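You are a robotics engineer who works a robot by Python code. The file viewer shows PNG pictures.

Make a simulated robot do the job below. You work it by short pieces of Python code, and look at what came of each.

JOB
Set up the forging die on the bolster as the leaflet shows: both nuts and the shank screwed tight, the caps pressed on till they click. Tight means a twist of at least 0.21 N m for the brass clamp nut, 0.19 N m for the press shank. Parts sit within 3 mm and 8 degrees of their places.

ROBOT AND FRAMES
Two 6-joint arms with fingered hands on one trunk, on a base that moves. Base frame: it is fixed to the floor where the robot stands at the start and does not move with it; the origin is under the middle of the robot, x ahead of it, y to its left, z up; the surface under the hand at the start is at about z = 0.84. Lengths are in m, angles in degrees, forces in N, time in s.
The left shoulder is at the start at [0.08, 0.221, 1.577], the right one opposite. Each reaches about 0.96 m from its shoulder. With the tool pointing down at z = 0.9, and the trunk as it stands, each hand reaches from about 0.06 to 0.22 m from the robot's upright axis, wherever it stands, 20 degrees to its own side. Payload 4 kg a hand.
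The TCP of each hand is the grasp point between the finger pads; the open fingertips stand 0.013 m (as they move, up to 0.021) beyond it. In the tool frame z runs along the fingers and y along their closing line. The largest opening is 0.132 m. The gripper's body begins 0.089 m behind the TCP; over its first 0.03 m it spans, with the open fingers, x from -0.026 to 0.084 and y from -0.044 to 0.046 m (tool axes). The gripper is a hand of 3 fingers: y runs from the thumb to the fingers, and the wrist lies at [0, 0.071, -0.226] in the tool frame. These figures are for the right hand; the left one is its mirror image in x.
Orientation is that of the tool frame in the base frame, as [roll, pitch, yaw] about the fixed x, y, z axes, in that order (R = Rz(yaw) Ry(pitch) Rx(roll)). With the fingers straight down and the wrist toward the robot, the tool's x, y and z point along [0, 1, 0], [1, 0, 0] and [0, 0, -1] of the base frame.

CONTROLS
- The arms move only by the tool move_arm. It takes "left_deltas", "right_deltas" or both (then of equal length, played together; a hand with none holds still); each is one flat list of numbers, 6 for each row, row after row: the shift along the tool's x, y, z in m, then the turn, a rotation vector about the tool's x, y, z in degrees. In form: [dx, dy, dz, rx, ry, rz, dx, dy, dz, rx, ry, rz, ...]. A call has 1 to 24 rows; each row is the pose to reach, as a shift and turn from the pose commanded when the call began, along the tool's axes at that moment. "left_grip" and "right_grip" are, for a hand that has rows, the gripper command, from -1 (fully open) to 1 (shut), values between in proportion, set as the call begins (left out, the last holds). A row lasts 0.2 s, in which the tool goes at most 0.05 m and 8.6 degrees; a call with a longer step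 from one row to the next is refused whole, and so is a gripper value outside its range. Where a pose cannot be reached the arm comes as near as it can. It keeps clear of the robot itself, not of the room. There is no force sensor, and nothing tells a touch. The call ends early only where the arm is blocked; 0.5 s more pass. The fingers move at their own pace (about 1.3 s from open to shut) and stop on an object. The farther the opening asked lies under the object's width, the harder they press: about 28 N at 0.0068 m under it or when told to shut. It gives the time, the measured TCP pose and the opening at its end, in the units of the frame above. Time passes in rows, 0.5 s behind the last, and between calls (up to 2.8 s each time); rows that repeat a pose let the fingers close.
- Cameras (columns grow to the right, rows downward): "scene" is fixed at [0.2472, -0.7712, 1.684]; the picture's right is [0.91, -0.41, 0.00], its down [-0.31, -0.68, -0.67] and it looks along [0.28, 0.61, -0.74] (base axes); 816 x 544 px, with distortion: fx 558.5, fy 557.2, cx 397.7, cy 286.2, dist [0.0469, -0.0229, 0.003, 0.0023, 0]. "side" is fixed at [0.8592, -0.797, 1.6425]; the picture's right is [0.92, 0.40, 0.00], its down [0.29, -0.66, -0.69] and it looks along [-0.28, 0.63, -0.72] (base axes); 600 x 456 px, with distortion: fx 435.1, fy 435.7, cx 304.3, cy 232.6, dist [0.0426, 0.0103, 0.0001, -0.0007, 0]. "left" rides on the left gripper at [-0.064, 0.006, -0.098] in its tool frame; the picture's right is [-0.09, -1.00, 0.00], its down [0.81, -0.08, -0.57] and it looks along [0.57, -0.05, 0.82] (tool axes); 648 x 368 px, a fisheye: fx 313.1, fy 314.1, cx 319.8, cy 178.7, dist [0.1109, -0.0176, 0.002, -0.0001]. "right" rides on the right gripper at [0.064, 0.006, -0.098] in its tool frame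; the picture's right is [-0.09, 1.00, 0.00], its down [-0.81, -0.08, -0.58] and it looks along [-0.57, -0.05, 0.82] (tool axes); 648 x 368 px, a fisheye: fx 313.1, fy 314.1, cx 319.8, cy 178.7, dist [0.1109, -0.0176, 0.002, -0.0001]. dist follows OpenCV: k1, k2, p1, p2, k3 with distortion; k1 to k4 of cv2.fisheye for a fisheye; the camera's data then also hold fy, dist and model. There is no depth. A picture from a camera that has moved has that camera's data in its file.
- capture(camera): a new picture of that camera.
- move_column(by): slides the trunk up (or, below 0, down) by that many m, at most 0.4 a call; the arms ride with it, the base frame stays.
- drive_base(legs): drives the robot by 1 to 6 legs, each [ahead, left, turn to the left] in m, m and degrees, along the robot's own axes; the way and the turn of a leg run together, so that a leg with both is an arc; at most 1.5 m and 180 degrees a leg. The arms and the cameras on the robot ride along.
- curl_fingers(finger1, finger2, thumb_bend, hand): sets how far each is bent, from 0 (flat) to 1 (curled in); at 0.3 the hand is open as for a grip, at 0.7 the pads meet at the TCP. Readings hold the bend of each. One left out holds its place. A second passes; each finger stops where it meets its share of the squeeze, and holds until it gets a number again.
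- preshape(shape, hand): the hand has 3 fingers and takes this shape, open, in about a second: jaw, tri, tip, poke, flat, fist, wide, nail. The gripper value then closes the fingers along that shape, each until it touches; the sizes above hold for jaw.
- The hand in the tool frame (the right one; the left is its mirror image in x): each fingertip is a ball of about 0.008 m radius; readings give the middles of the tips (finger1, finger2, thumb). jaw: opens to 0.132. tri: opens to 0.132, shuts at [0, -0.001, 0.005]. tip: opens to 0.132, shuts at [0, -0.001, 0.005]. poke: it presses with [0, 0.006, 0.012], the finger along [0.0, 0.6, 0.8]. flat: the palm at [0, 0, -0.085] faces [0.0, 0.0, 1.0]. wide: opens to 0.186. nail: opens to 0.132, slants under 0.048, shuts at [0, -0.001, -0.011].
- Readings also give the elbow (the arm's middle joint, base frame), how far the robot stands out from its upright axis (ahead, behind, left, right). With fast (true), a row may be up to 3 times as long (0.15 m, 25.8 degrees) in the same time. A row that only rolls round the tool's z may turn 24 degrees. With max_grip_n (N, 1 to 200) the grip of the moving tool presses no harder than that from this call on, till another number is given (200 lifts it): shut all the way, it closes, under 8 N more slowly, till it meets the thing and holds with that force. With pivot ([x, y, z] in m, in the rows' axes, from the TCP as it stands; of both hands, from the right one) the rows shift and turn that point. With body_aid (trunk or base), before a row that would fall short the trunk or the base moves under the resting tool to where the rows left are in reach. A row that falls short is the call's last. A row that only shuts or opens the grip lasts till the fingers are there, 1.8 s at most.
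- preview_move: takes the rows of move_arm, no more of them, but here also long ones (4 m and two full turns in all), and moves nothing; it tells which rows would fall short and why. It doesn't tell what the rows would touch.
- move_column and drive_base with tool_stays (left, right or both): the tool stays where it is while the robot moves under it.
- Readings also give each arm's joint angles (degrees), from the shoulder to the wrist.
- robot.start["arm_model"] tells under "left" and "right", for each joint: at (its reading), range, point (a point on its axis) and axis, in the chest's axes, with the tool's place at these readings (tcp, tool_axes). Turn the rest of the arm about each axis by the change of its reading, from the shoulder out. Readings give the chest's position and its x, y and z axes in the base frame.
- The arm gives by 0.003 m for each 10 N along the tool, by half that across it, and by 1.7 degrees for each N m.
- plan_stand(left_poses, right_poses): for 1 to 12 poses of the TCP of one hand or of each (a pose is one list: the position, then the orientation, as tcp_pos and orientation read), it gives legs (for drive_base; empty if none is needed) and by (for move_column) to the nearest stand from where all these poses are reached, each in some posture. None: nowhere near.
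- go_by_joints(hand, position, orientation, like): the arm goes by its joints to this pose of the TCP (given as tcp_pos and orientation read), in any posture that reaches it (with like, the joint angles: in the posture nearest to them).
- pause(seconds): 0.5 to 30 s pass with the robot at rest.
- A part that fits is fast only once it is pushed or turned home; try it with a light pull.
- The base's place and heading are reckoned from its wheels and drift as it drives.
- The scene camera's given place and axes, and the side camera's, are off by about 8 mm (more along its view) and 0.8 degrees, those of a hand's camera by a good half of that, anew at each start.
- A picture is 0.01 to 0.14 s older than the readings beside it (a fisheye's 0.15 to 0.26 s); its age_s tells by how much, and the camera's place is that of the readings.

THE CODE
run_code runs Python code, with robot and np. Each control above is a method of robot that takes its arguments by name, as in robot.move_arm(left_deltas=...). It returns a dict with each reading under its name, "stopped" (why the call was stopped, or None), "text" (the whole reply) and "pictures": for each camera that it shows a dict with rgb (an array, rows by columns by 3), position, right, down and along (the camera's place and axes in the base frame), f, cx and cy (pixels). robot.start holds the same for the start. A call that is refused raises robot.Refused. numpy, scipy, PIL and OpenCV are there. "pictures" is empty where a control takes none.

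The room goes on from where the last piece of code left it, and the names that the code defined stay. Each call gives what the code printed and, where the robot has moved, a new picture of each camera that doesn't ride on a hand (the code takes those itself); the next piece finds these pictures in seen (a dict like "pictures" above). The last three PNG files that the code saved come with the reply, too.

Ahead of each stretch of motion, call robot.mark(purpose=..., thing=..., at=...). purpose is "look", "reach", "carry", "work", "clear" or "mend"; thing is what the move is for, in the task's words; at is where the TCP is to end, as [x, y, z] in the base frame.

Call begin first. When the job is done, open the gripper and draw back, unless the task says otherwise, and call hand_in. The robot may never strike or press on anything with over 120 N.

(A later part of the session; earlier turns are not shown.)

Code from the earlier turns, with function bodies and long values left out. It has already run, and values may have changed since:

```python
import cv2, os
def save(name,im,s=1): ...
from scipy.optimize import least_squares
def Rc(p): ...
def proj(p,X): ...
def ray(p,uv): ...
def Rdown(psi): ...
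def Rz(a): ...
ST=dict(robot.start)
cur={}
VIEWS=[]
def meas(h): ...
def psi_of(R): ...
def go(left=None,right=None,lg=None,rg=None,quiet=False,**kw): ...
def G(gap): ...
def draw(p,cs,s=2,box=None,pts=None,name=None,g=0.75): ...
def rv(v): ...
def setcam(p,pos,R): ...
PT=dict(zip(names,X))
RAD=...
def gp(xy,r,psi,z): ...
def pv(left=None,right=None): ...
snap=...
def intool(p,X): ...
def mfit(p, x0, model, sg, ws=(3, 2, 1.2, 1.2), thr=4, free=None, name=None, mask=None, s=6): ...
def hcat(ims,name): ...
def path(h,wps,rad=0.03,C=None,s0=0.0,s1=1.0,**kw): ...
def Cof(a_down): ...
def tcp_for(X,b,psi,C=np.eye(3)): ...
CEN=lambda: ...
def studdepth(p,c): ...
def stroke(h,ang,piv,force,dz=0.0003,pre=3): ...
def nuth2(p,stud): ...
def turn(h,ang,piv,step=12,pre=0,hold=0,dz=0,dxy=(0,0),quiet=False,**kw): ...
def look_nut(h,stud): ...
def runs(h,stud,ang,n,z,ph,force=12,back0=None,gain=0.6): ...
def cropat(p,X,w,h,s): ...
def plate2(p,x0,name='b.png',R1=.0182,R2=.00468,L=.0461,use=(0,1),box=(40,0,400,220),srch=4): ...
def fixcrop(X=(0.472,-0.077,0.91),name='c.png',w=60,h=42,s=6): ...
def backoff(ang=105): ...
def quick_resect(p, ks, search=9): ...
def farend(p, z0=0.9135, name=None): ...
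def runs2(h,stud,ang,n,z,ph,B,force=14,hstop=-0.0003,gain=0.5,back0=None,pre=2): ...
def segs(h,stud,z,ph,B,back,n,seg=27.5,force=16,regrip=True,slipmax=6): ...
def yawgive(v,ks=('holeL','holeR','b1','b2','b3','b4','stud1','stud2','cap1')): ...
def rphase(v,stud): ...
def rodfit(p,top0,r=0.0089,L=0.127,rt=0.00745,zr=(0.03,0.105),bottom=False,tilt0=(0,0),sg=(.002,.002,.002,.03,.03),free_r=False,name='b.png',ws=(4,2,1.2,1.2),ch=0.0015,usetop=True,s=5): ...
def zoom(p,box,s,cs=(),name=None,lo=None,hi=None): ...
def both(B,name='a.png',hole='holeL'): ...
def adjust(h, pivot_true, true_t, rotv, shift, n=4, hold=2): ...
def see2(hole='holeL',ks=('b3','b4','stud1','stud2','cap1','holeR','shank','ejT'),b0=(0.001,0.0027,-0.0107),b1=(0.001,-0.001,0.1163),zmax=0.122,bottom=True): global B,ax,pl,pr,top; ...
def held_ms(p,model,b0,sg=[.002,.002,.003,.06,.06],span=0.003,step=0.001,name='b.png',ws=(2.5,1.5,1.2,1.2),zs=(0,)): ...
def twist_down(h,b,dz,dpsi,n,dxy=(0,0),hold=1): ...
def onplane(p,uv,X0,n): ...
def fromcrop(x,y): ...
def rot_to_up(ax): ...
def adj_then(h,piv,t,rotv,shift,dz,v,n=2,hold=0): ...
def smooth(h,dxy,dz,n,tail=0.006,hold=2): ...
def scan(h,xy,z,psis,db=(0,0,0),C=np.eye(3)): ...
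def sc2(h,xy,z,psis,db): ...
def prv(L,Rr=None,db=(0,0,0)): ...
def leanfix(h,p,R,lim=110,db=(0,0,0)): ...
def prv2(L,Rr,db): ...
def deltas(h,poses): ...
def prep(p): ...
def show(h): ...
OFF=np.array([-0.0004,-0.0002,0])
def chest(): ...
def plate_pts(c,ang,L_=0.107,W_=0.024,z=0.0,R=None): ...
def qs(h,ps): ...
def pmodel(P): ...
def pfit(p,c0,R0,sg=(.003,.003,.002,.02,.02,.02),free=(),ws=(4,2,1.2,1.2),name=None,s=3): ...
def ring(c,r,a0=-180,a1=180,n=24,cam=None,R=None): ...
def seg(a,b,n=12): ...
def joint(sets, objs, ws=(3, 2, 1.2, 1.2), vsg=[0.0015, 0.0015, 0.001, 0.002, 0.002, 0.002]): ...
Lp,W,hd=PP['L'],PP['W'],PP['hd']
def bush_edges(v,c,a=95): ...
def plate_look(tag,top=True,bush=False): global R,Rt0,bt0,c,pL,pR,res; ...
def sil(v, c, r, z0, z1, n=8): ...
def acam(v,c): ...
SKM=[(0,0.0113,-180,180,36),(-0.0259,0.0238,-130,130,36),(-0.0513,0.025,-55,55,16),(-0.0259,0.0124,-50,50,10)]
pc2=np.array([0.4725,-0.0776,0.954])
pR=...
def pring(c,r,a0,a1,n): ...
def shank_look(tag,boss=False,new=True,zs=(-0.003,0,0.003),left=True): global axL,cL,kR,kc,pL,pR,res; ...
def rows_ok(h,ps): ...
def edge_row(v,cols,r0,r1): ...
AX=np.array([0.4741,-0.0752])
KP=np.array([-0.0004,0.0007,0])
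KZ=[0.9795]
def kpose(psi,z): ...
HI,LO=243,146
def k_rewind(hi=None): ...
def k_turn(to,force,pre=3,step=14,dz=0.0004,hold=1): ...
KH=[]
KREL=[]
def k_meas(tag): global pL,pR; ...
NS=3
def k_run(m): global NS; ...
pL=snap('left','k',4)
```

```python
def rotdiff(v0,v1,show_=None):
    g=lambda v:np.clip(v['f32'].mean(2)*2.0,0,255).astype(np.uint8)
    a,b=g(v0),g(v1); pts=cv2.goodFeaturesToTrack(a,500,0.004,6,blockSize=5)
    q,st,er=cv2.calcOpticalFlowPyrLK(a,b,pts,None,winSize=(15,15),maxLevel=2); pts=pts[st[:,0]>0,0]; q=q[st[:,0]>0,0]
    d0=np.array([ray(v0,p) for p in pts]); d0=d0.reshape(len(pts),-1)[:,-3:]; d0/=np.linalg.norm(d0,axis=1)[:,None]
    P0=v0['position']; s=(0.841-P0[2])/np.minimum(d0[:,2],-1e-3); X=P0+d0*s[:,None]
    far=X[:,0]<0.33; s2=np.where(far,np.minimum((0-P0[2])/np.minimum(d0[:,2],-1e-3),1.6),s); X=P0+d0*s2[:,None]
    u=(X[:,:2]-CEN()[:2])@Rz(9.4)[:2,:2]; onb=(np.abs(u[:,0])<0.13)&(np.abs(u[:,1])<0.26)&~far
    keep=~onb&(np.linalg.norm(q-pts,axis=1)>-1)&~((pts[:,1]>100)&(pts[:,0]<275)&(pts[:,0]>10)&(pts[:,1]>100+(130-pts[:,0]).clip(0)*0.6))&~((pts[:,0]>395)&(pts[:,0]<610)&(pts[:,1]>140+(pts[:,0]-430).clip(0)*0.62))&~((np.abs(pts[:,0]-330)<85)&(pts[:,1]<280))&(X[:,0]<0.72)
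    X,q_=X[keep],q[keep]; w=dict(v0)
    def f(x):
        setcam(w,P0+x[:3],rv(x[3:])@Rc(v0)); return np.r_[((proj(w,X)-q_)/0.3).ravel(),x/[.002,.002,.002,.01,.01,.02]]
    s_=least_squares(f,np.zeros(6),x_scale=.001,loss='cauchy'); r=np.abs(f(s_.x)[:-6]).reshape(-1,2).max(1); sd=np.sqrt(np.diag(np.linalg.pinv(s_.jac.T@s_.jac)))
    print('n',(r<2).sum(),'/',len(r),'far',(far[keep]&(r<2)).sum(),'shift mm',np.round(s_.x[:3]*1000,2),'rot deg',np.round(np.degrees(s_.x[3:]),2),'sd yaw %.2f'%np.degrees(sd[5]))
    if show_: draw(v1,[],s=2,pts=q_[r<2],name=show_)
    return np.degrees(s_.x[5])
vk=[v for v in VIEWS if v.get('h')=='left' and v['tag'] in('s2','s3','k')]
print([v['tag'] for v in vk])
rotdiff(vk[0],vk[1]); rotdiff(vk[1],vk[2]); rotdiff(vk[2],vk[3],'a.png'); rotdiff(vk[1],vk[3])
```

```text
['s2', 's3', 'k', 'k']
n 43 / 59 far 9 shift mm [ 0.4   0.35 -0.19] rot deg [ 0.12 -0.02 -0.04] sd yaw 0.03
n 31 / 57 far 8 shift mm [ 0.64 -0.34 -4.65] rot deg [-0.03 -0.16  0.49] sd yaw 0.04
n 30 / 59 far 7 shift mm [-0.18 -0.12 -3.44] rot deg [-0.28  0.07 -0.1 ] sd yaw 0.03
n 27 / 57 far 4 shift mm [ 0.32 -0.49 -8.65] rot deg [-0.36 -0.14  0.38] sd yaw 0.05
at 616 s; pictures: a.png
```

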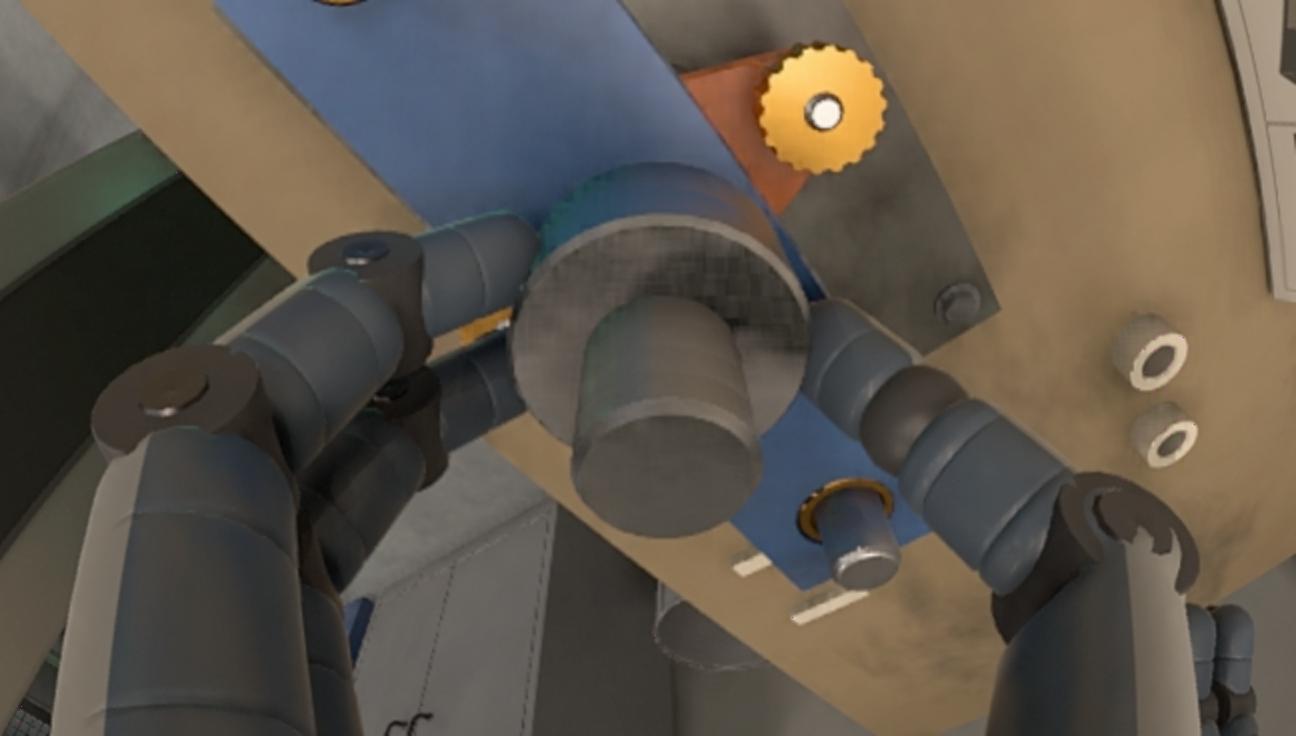

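```python
r=k_rewind(186)
go([cur['left']]*5,lg=1,max_grip_n=26,quiet=True); k_meas('gripped'); v0=snap('left','t0',6)
k_turn(174,26,pre=0,step=6,dz=0,hold=2); k_meas('twist 12'); v1=snap('left','t1',6)
for v in (v0,v1):
    v['sg']=[.003]*3+[.004,.004,.02]; quick_resect(v,['stud1','stud2','b1','b2','topR']); print('psi true-cmd %.2f'%(psi_of(v['Rt'])-psi_of(v['cmd'][1])))
    held_ms(v,SKM,[-0.0004,0.001,-0.032],name=None,zs=(-0.002,0,0.002),span=0.004)
hcat([draw(v0,[],s=2,box=(130,0,530,368)),draw(v1,[],s=2,box=(130,0,530,368))],'a.png')
```

```text
gripped skirt 15.44 top 45.74 yaw give -0.30 d_cmd [-2.1 -0.6  1.7] tips [[-12.3, 29.0], [12.1, 28.6], [-0.6, -28.9]] t 620.2
twist 12 skirt 15.76 top 46.10 yaw give 0.60 d_cmd [-2.5 -0.7  1.6] tips [[-12.3, 29.0], [12.1, 28.6], [-0.6, -28.9]] t 621.3
view 248 ['stud2'] res px 0.00 d [-0.74 -0.32 -0.21 -0.    0.   -0.02] true-cmd [-2.94 -1.94  1.38]
psi true-cmd -0.28
fit c [ 0.4708 -0.0773  1.0063] tilt deg [-0.1  -0.29] free mm [] n 92/98 rms 0.25 sd [0.04 0.07 0.07 0.09 0.09]
in tool [ -0.2   1.1 -31.6] axis [ 0.0083  0.004  -1.    ]
view 250 ['stud2', 'topR'] res px 0.02 d [-0.19 -1.35 -1.6  -0.01  0.03  1.29] true-cmd [-2.71 -3.35  0.02]
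psi true-cmd 1.90
fit c [ 0.4712 -0.0786  1.0049] tilt deg [-0.1  -0.21] free mm [] n 88/98 rms 0.27 sd [0.03 0.07 0.07 0.08 0.09]
in tool [ -0.4    0.92 -31.56] axis [ 0.0035  0.0038 -1.    ]
at 621 s; pictures: scene, side, a.png
```

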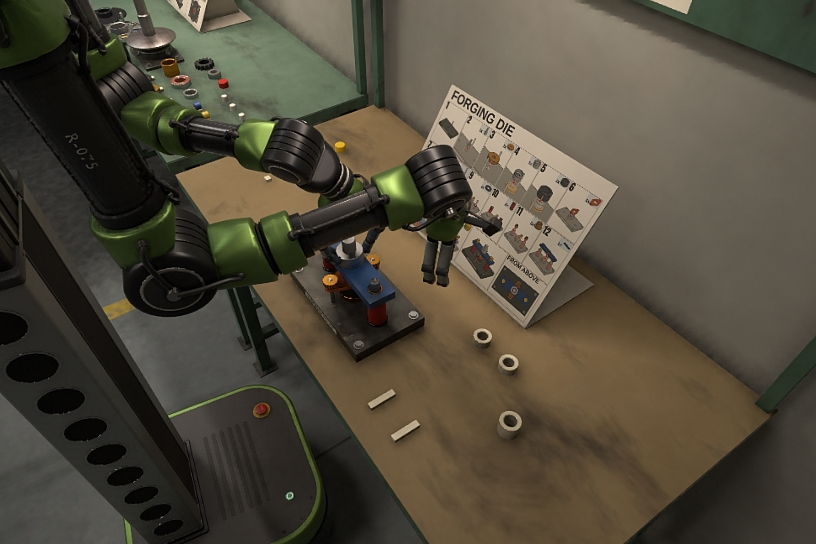

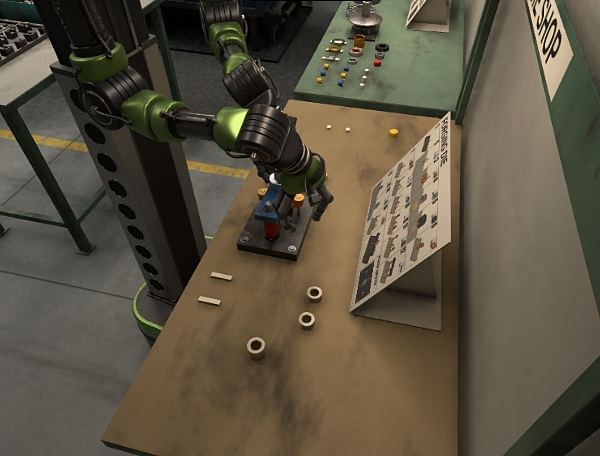

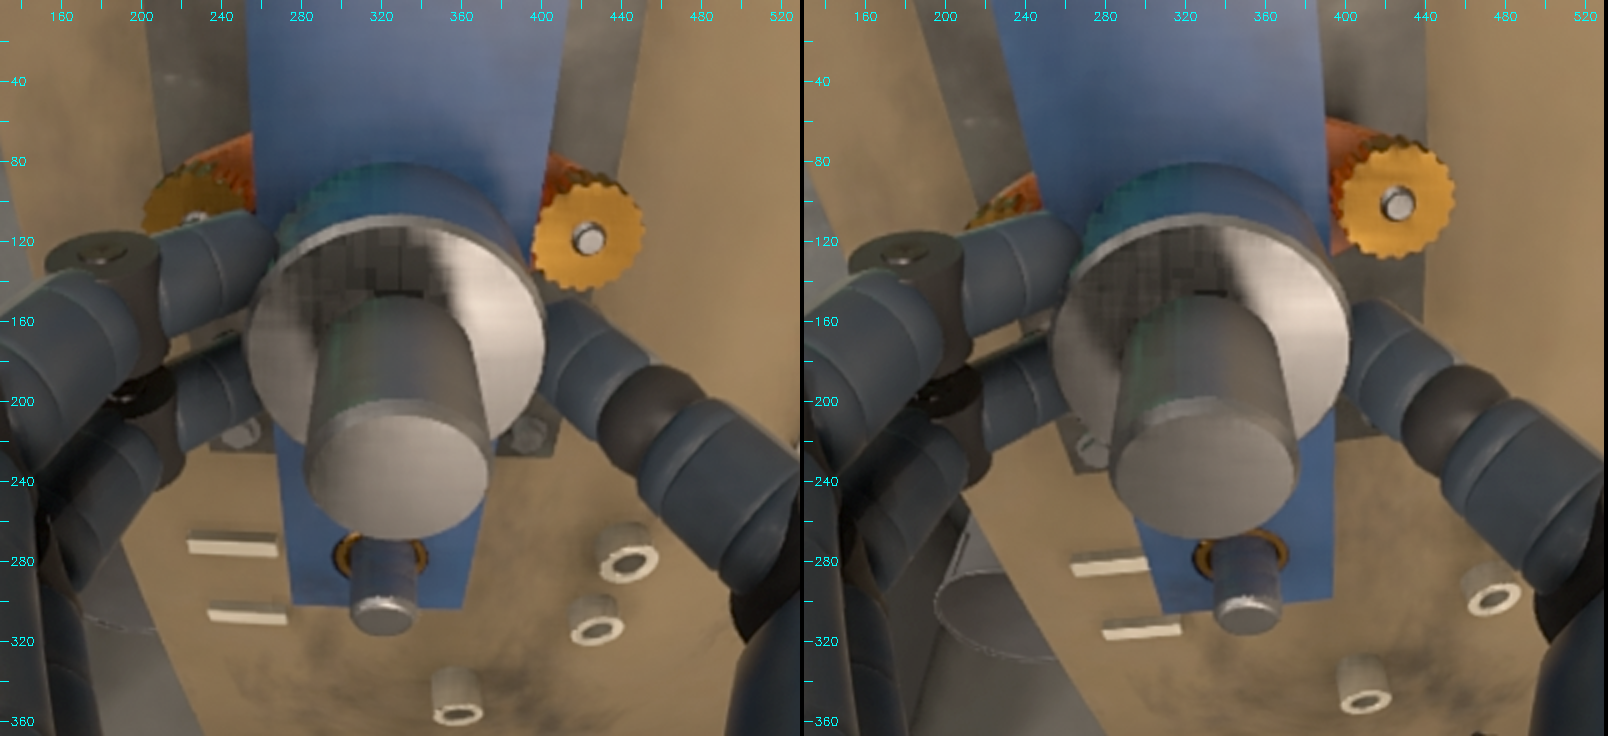

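```python
robot.mark(purpose='clear',thing='the press shank',at=[0.4725,-0.0776,1.03])
go([cur['left']]*2,lg=G(0.058),quiet=True); k_meas('released')
p0=cur['left'][0]; gL=gp(PT['cap2'],0.014,262,0.885)
L=path('left',[(p0[0],p0[1],1.035,176),(0.52,0.12,1.01,215),(gL[0]-0.01,gL[1]-0.03,0.92,256),gL],rad=[0.02,0.08,0.04],vs=0.046); L+=[L[-1]]*2
gR=gp(PT['cap1'],0.014,298,0.885)
Rr=[cur['right']]*4+path('right',[(0.575,-0.04,1.0,262),(gR[0]+0.01,gR[1]-0.005,0.94,295),gR],rad=[0.08,0.04],vs=0.04); Rr+=[Rr[-1]]*2
for (a,Ra),(b,Rb) in zip(L+[L[-1]]*5,Rr+[Rr[-1]]*5): print(np.round(a,3),np.round(b,3),'%.3f wrists %.3f'%(np.linalg.norm(a-b),np.linalg.norm(a+Ra@[0,0.071,-0.226]-b-Rb@[0,0.071,-0.226])))
pv(L,Rr)
```

```text
released skirt 15.39 top 45.60 yaw give -0.10 d_cmd [-2.3 -0.   2.1] tips [[-11.7, 37.7], [11.8, 37.0], [0.8, -38.1]] t 622.6
[ 0.475 -0.076  0.993] [ 0.59  -0.205  1.   ] 0.173 wrists 0.232
[ 0.475 -0.074  1.025] [ 0.59  -0.205  1.   ] 0.176 wrists 0.233
[ 0.483 -0.038  1.03 ] [ 0.59  -0.205  1.   ] 0.200 wrists 0.251
[0.492 0.001 1.025] [ 0.59  -0.205  1.   ] 0.229 wrists 0.271
[0.501 0.04  1.02 ] [ 0.588 -0.188  1.   ] 0.244 wrists 0.281
[0.511 0.08  1.015] [ 0.586 -0.157  1.   ] 0.248 wrists 0.282
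[0.523 0.121 1.006] [ 0.582 -0.122  1.   ] 0.250 wrists 0.280
[0.536 0.161 0.996] [ 0.579 -0.086  0.999] 0.251 wrists 0.278
[0.55  0.201 0.983] [ 0.573 -0.051  0.996] 0.253 wrists 0.275
[0.565 0.24  0.97 ] [ 0.564 -0.015  0.988] 0.255 wrists 0.272
[0.58  0.279 0.957] [0.553 0.019 0.978] 0.262 wrists 0.271
[0.594 0.318 0.944] [0.541 0.052 0.965] 0.272 wrists 0.272
[0.609 0.356 0.931] [0.528 0.085 0.953] 0.284 wrists 0.275
[0.62  0.387 0.917] [0.516 0.114 0.934] 0.293 wrists 0.276
[0.627 0.405 0.901] [0.51  0.122 0.908] 0.307 wrists 0.286
[0.63  0.415 0.889] [0.507 0.124 0.891] 0.317 wrists 0.295
[0.631 0.419 0.885] [0.505 0.124 0.885] 0.321 wrists 0.299
[0.631 0.419 0.885] [0.505 0.124 0.885] 0.321 wrists 0.299
[0.631 0.419 0.885] [0.505 0.124 0.885] 0.321 wrists 0.299
[0.631 0.419 0.885] [0.505 0.124 0.885] 0.321 wrists 0.299
[0.631 0.419 0.885] [0.505 0.124 0.885] 0.321 wrists 0.299
[0.631 0.419 0.885] [0.505 0.124 0.885] 0.321 wrists 0.299
[0.631 0.419 0.885] [0.505 0.124 0.885] 0.321 wrists 0.299
[0.631 0.419 0.885] [0.505 0.124 0.885] 0.321 wrists 0.299
left rows 19 min margin 34.3 at 5 step 0.044 7.8 jump 8
   column 0.169 elbow z 1.199
right rows 19 min margin 32.8 at 9 step 0.037 7.7 jump 7
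   column 0.206 elbow z 1.202
every row is in reach
at 623 s; pictures: scene, side
```

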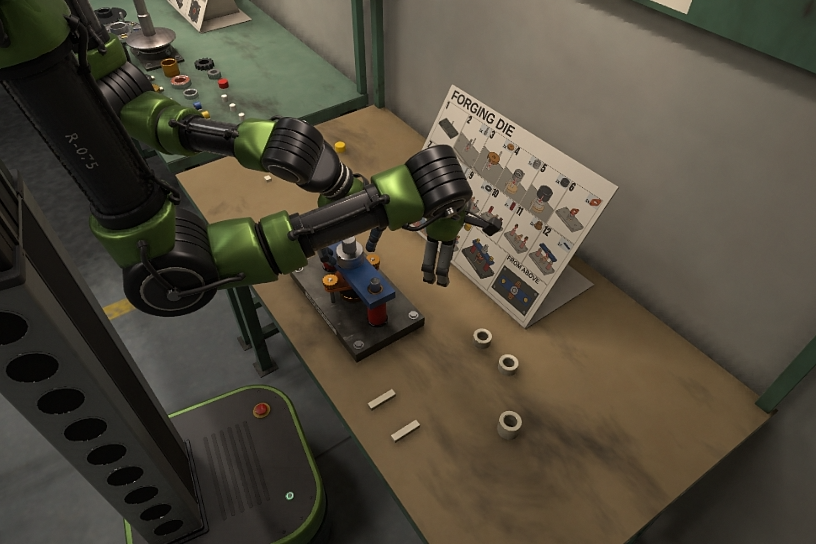

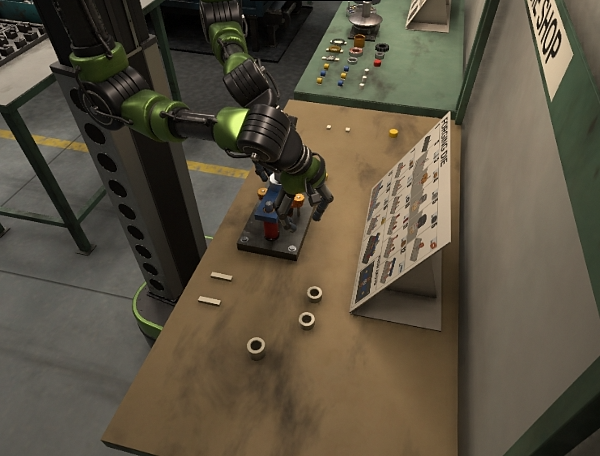

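```python
robot.mark(purpose='reach',thing='the yellow caps',at=[float(v) for v in gR[:3]])
go(L,Rr,rg=G(0.044))
pL=snap('left','cap2 hover',6); pR=snap('right','cap1 hover',6)
CM=[(0,0.0131,-180,180,40),(-0.0152,0.0142,-60,60,16)]
x2,i2=mfit(pL,[*PT['cap2'],0,0],CM,[.003,.003,.0005,.002,.002],free=[(0,1),(1,1)],s=7,ws=(5,3,1.5,1.2)); print(intool(pL,x2[:3])*1000,pL['t'])
x1,i1=mfit(pR,[*PT['cap1'],0,0],CM,[.003,.003,.0005,.002,.002],free=[(0,1),(1,1)],s=7,ws=(5,3,1.5,1.2)); print(intool(pR,x1[:3])*1000,pR['t'])
hcat([i2,i1],'b.png'); save('a.png',np.vstack([draw(pL,[],s=2),draw(pR,[],s=2)]))
S,D=fixcrop((0.472,-0.077,0.95),w=80,h=60,s=5)
```

```text
left tcp [0.6296 0.417  0.8866] ori [179.9, -0.1, -8.4] psi 261.6 gap 0.0582 d_cmd [-1.6 -2.   1.6] q [15.6, 17.6, 0.0, 58.7, -40.7, -64.1, -99.5] tips [[-0.0117, 0.0377, 0.0048], [0.0118, 0.037, 0.0057], [0.0008, -0.0381, 0.0038]] bend [0.53, 0.53, 0.52]
right tcp [0.5057 0.1237 0.8876] ori [-180.0, -0.2, 27.9] psi 297.9 gap 0.0421 d_cmd [ 0.3 -0.5  2.6] q [-37.0, 16.9, 0.0, 59.9, 41.3, -74.0, 87.9] tips [[0.0127, 0.0304, 0.0054], [-0.0119, 0.0299, 0.0055], [0.0004, -0.0315, 0.005]] bend [0.57, 0.56, 0.57]
fit c [0.6301 0.416  0.8562] tilt deg [ 0.01 -0.02] free mm [ 0.25 -1.04] n 48/56 rms 0.36 sd [0.25 0.06 0.5  0.11 0.11]
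[-0.4418  0.8801 29.3532] [0.6306 0.4169 0.8855]
fit c [0.5054 0.1202 0.8562] tilt deg [ 0.01 -0.  ] free mm [ 0.47 -0.82] n 46/56 rms 0.21 sd [0.22 0.11 0.5  0.11 0.11]
[-1.7036  2.145  31.3093] [0.5059 0.1228 0.8875]
at 627 s; pictures: scene, side, b.png, a.png, c.png
```

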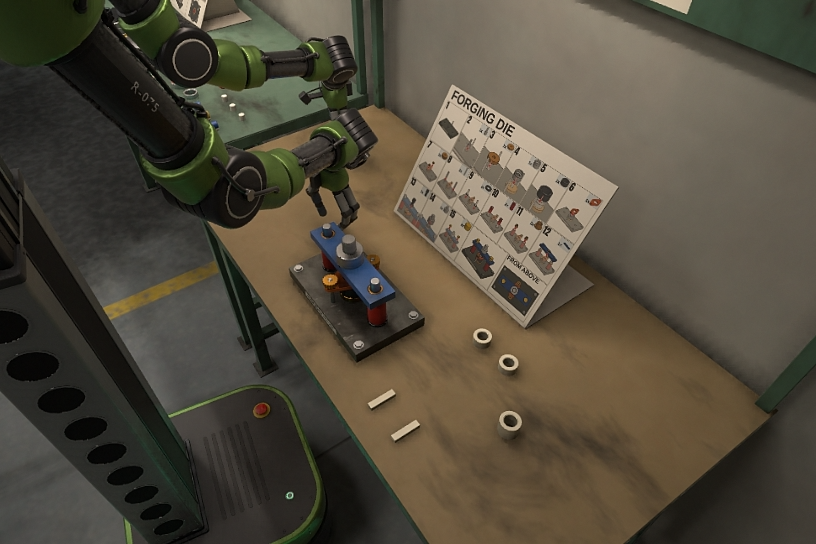

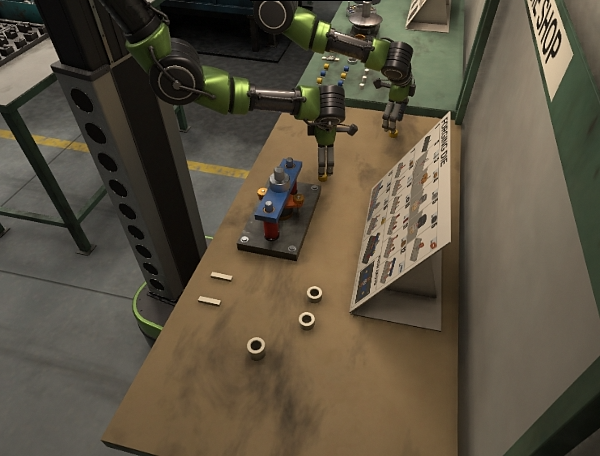

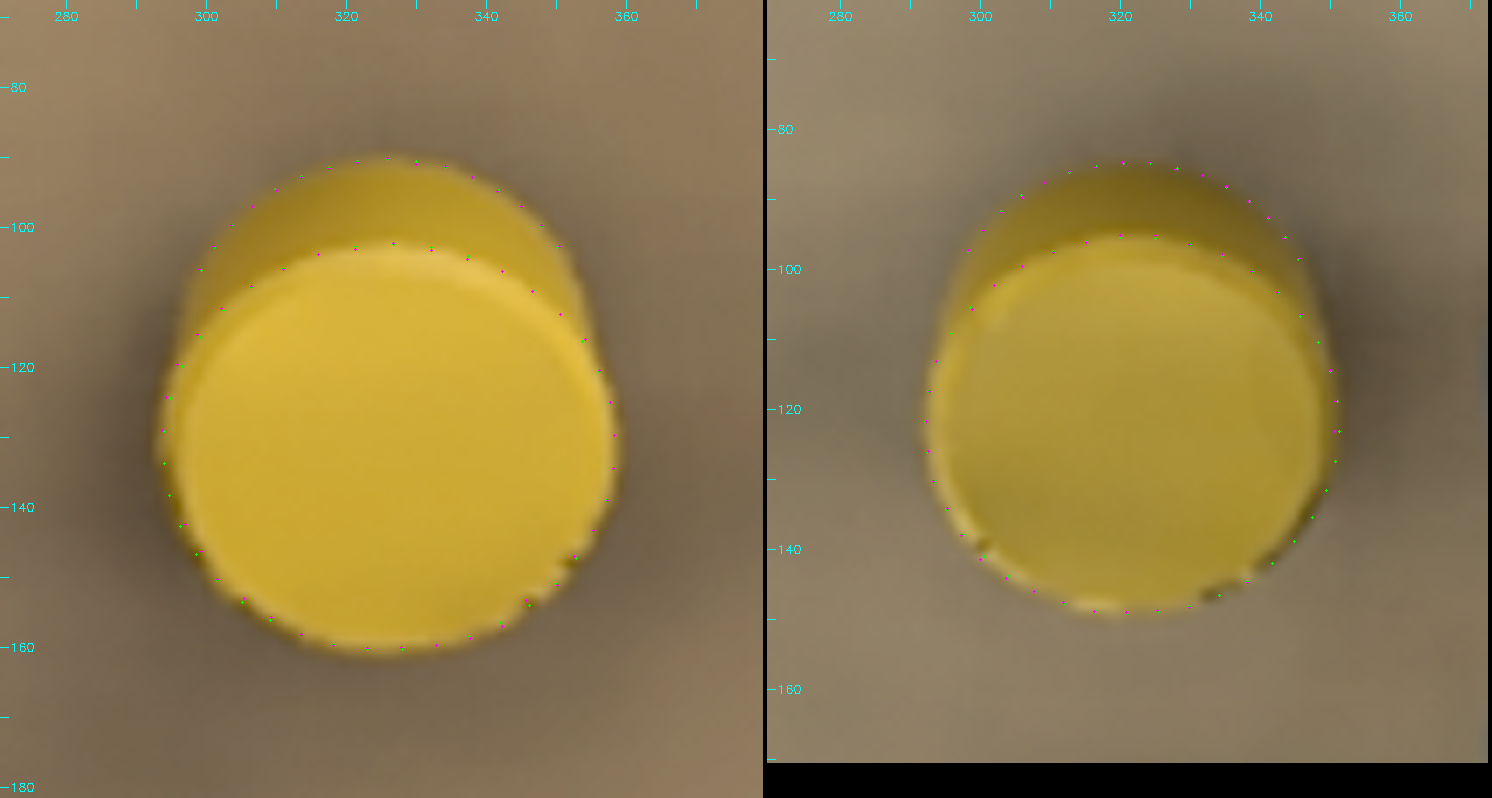

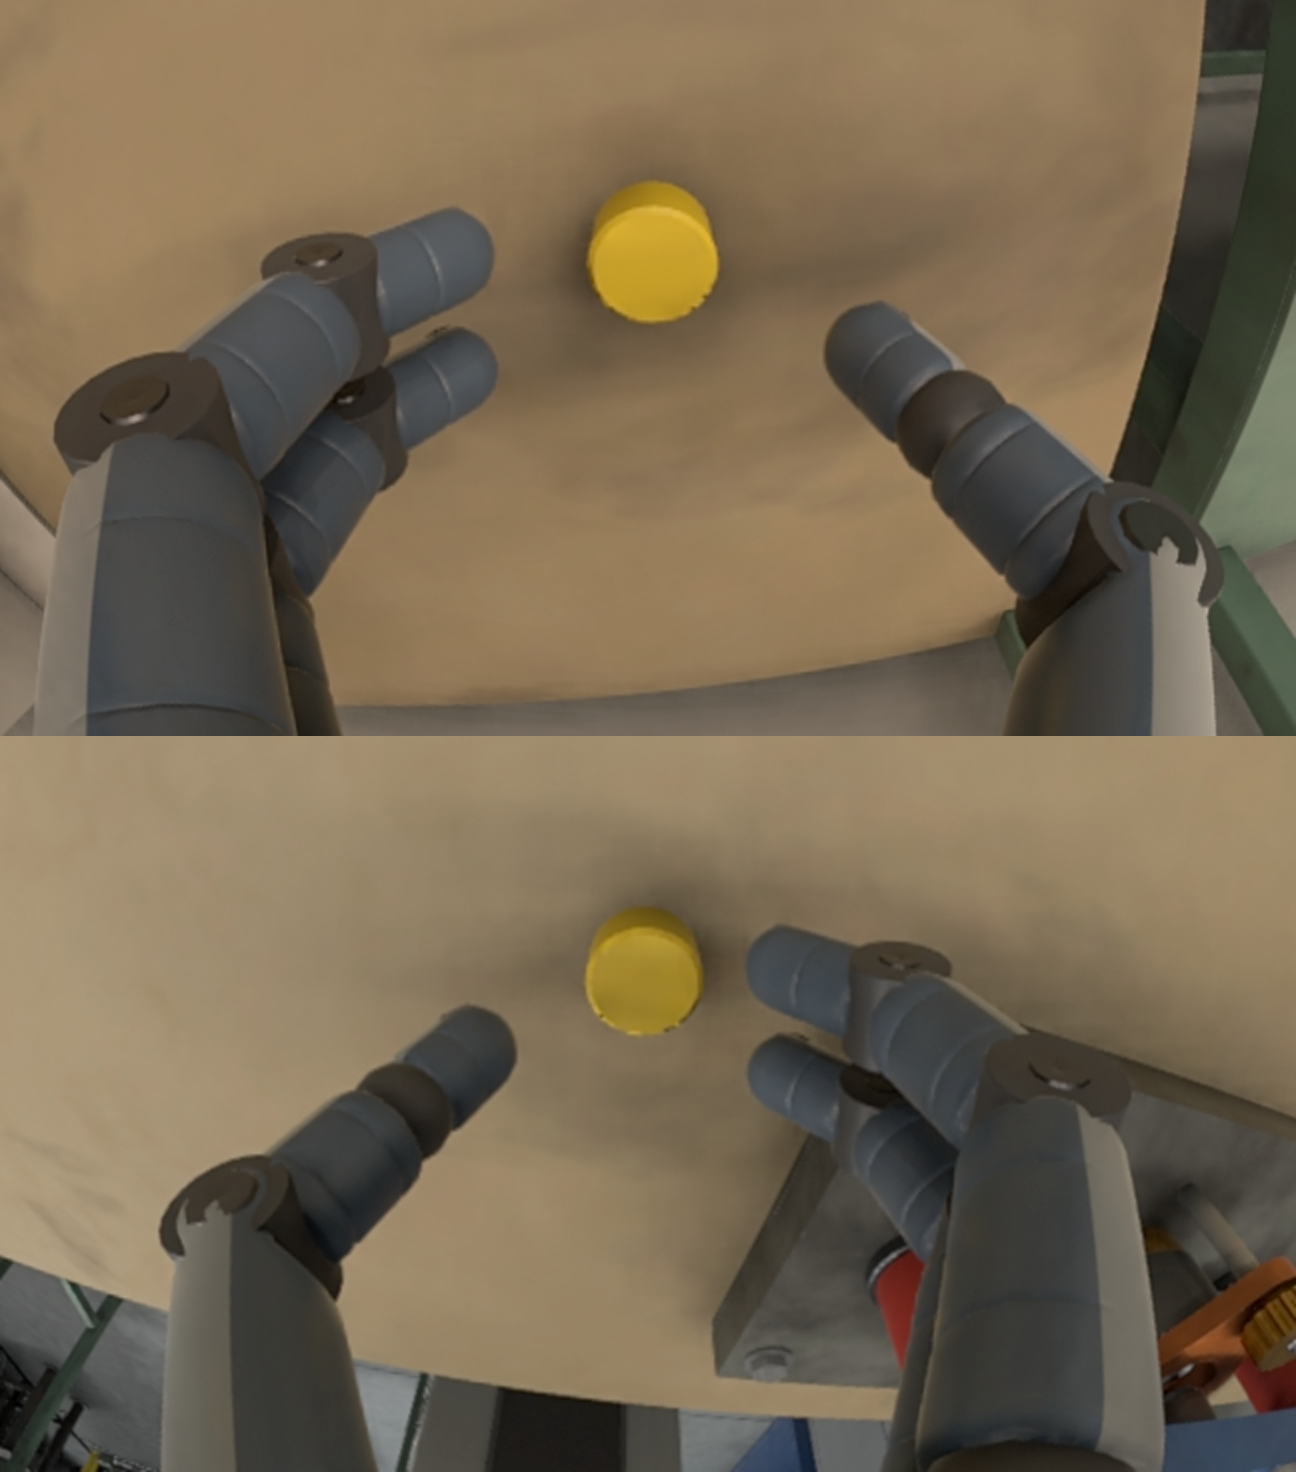

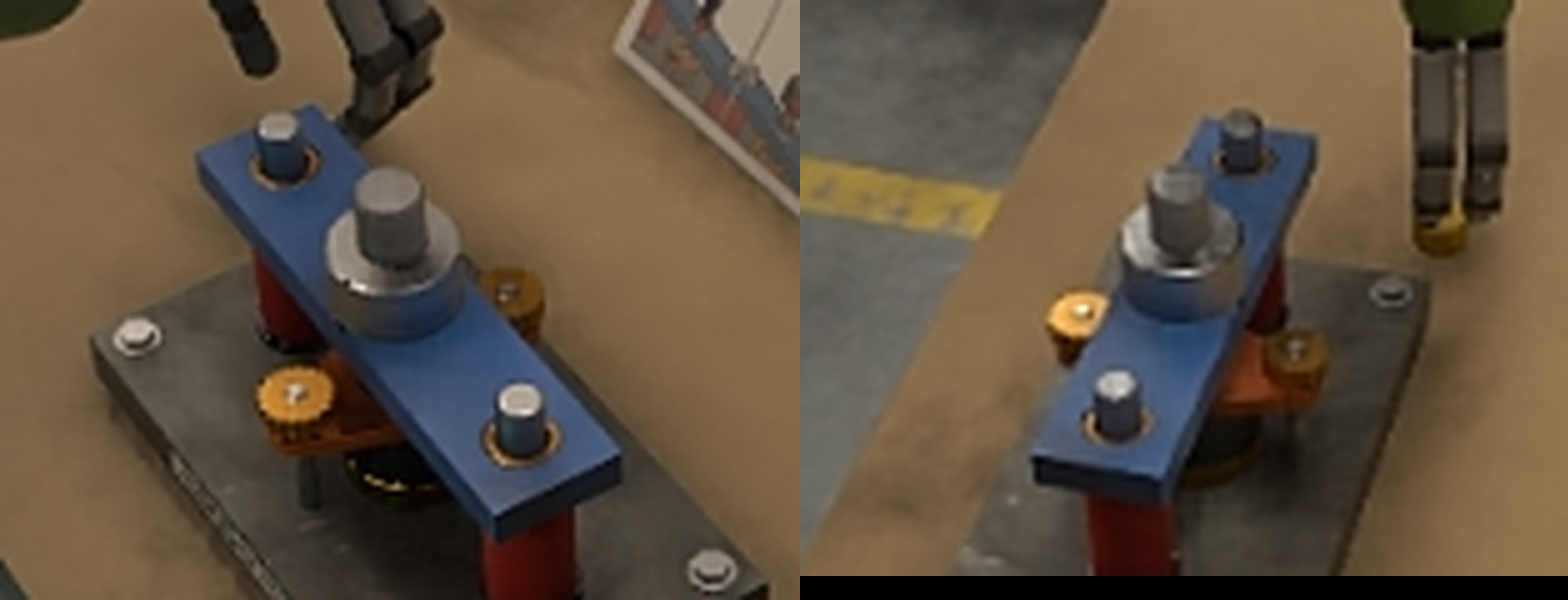

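```python
CM=[(0,0.0134,-180,180,40),(-0.0152,0.0133,-55,55,16)]
d=cur['left'][1]@np.array([-0.0003,0,0]); L=smooth('left',d[:2],-0.030,3,tail=0.005,hold=0)
d=cur['right'][1]@np.array([-0.0018,0.0010,0]); Rr=smooth('right',d[:2],-0.0316,3,tail=0.005,hold=0)
if pv(L,Rr):
    go(L,Rr,quiet=True)
    go([cur['left']]*4,[cur['right']]*4,lg=1,rg=1,max_grip_n=10)
    pL=snap('left','cap2 gripped'); pR=snap('right','cap1 gripped')
    cL,axL,xL=held_ms(pL,CM,[0,0.001,-0.0005],zs=(-0.001,0,0.001),name='a.png'); cR,axR,xR=held_ms(pR,CM,[0.0004,0.001,-0.0005],zs=(-0.001,0,0.001),name='b.png')
```

```text
left rows 6 min margin 42.9 at 5 step 0.011 0.0 jump 4
   column 0.327 elbow z 1.239
right rows 6 min margin 42.7 at 0 step 0.012 0.0 jump 4
   column 0.251 elbow z 1.234
every row is in reach
left tcp [0.6295 0.4161 0.8569] ori [179.9, -0.1, -8.4] psi 261.6 gap 0.0206 d_cmd [-1.4 -3.   1.9] q [15.6, 20.2, 0.0, 49.6, -43.0, -59.2, -94.5] tips [[-0.0124, 0.0155, 0.004], [0.0118, 0.0162, 0.0052], [0.0007, -0.0193, 0.0031]] bend [0.66, 0.65, 0.63]
right tcp [0.5058 0.1218 0.8542] ori [-180.0, -0.2, 27.9] psi 297.9 gap 0.0183 d_cmd [ 1.5 -0.6  0.8] q [-37.0, 19.5, 0.0, 50.2, 42.9, -68.7, 82.9] tips [[0.0121, 0.0167, 0.0055], [-0.0122, 0.0169, 0.0046], [0.0, -0.017, 0.0035]] bend [0.65, 0.65, 0.64]
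fit c [0.6306 0.4162 0.857 ] tilt deg [-0.11 -1.56] free mm [] n 38/56 rms 0.34 sd [0.13 0.08 0.23 0.27 0.53]
in tool [ 0.24 -0.05 -0.51] axis [ 0.0029  0.0292 -0.9996]
fit c [0.5067 0.1204 0.8565] tilt deg [ 1.22 -2.22] free mm [] n 37/56 rms 0.38 sd [0.14 0.08 0.27 0.41 0.5 ]
in tool [ 0.42  1.5  -1.56] axis [ 0.004   0.0443 -0.999 ]
at 631 s; pictures: scene, side, a.png, b.png
```

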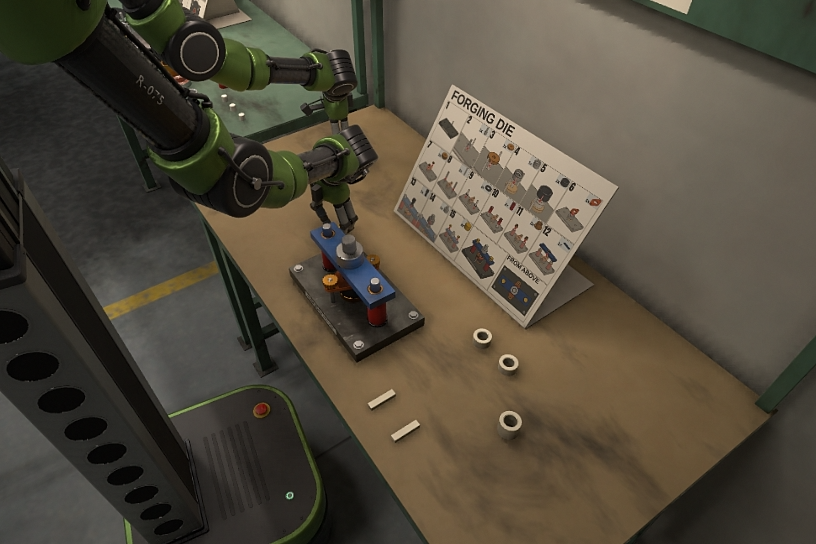

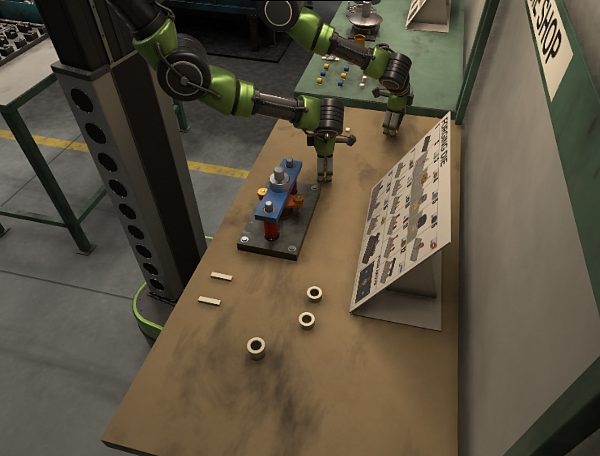

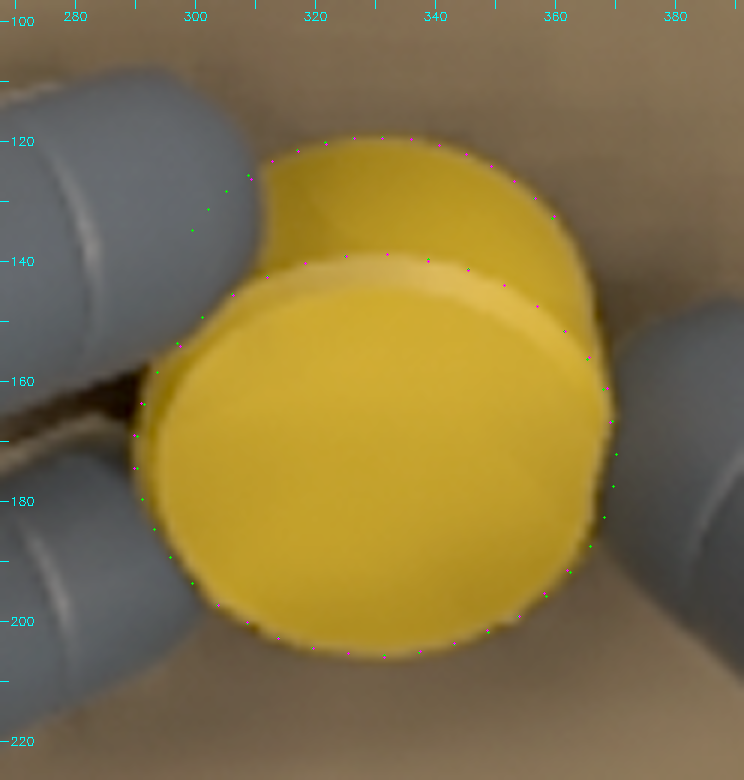

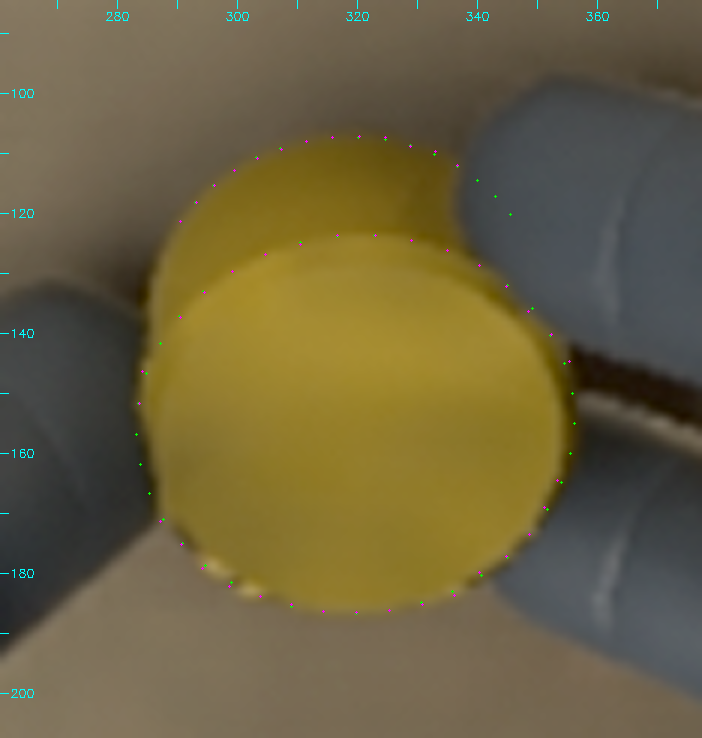

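```python
CR=Cof(np.array([-0.003,-0.036,1.0])); CL=Cof(np.array([-0.002,-0.026,1.0]))
bR=np.array([0.0004,0.0009,0.0137]); bL=np.array([0.0002,-0.0004,0.0147])
TR=tcp_for(PT['topR']+[0.0005,0.0,0.006],bR,235,CR); TL=tcp_for(PT['topL']+[0.002,0.0015,0.0065],bL,190,CL)
p0=cur['right'][0]
Rr=path('right',[(p0[0]+0.004,p0[1],0.925,297),(0.57,0.0,1.0,272),(0.56,-0.125,1.008,250),(TR[0]+0.003,TR[1],1.008,236),TR],rad=[0.03,0.06,0.05,0.01],C=CR,s0=0.2,s1=0.8,vs=0.04)
p0=cur['left'][0]
L=path('left',[(p0[0],p0[1],0.90,260),(0.535,0.22,0.99,222),(TL[0]+0.003,TL[1]+0.015,1.008,192),TL],rad=[0.03,0.08,0.012],C=CL,s0=0.2,s1=0.8,n=len(Rr)+2)
L+=[L[-1]]*2
for (a,Ra),(b,Rb) in zip(L,Rr+[Rr[-1]]*5): print(np.round(a,3),np.round(b,3),'%.3f wrists %.3f'%(np.linalg.norm(a-b),np.linalg.norm(a+Ra@[0,0.071,-0.226]-b-Rb@[0,0.071,-0.226])))
if pv(L,Rr):
    robot.mark(purpose='carry',thing='the yellow caps',at=[float(v) for v in TR[:3]])
    go(L,Rr)
    pL=snap('left','caps over pillars',6); pR=snap('right','caps over pillars',6)
    cL,axL,xL=held_ms(pL,CM,[0,0.0,-0.0005],zs=(-0.001,0,0.001),name=None); cR,axR,xR=held_ms(pR,CM,[0.0004,0.001,-0.001],zs=(-0.001,0,0.001),name=None)
    mk=[(PT[k],RAD[k]) for k in ['topL','topR','b1','b2','b3','b4','stud1','stud2']]+[plate_pts(pc2,99.4,Lp,W)]
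    save('a.png',np.vstack([draw(pL,mk,s=2),draw(pR,mk,s=2)]))
```

```text
[0.631 0.419 0.874] [0.505 0.122 0.873] 0.322 wrists 0.301
[0.626 0.408 0.903] [0.508 0.121 0.908] 0.310 wrists 0.289
[0.61  0.375 0.92 ] [0.519 0.101 0.938] 0.289 wrists 0.276
[0.593 0.341 0.935] [0.535 0.069 0.957] 0.278 wrists 0.275
[0.577 0.307 0.951] [0.551 0.038 0.976] 0.271 wrists 0.279
[0.56  0.272 0.966] [0.562 0.004 0.992] 0.270 wrists 0.287
[0.544 0.237 0.979] [ 0.566 -0.035  1.001] 0.274 wrists 0.297
[0.529 0.201 0.989] [ 0.564 -0.074  1.005] 0.278 wrists 0.306
[0.514 0.163 0.995] [ 0.555 -0.113  1.007] 0.279 wrists 0.309
[0.5   0.125 0.999] [ 0.528 -0.141  1.008] 0.267 wrists 0.297
[0.486 0.087 1.002] [ 0.501 -0.154  1.008] 0.241 wrists 0.273
[0.474 0.052 1.005] [ 0.488 -0.16   1.   ] 0.212 wrists 0.248
[0.465 0.027 1.007] [ 0.487 -0.16   0.994] 0.188 wrists 0.229
[0.461 0.013 0.999] [ 0.487 -0.16   0.994] 0.174 wrists 0.219
[0.46  0.008 0.995] [ 0.487 -0.16   0.994] 0.170 wrists 0.215
[0.46  0.008 0.995] [ 0.487 -0.16   0.994] 0.170 wrists 0.215
[0.46  0.008 0.995] [ 0.487 -0.16   0.994] 0.170 wrists 0.215
left rows 17 min margin 35.4 at 10 step 0.041 6.5 jump 12
   column 0.159 elbow z 1.200
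right rows 13 min margin 30.0 at 6 step 0.040 7.7 jump 10
   column 0.140 elbow z 1.200
every row is in reach
left tcp [0.4573 0.0057 0.9975] ori [178.6, -0.2, -80.2] psi 189.8 gap 0.0201 d_cmd [-2.9 -2.6  2.3] q [-44.1, -9.2, 0.0, 109.6, -31.1, -77.2, -125.2] tips [[-0.0124, 0.0155, 0.004], [0.0118, 0.0162, 0.0052], [0.0001, -0.0191, 0.0021]] bend [0.66, 0.65, 0.63]
right tcp [ 0.487  -0.1585  0.9944] ori [177.8, -0.1, -35.0] psi 235.0 gap 0.0183 d_cmd [0.5 1.2 0.7] q [-2.7, -14.1, 0.0, 113.8, 29.8, -76.2, 126.5] tips [[0.0121, 0.0167, 0.0055], [-0.0122, 0.0169, 0.0046], [0.0, -0.017, 0.0035]] bend [0.65, 0.65, 0.64]
fit c [0.4574 0.005  0.9978] tilt deg [0.3  0.02] free mm [] n 38/56 rms 0.33 sd [0.09 0.15 0.27 0.57 0.33]
in tool [ 0.43 -0.18 -0.67] axis [ 0.0035  0.0195 -0.9998]
fit c [ 0.4861 -0.1614  0.997 ] tilt deg [-0.56  0.33] free mm [] n 43/56 rms 0.31 sd [0.12 0.08 0.26 0.37 0.47]
in tool [ 0.95  1.71 -2.07] axis [-0.008   0.039  -0.9992]
at 636 s; pictures: scene, side, a.png
```

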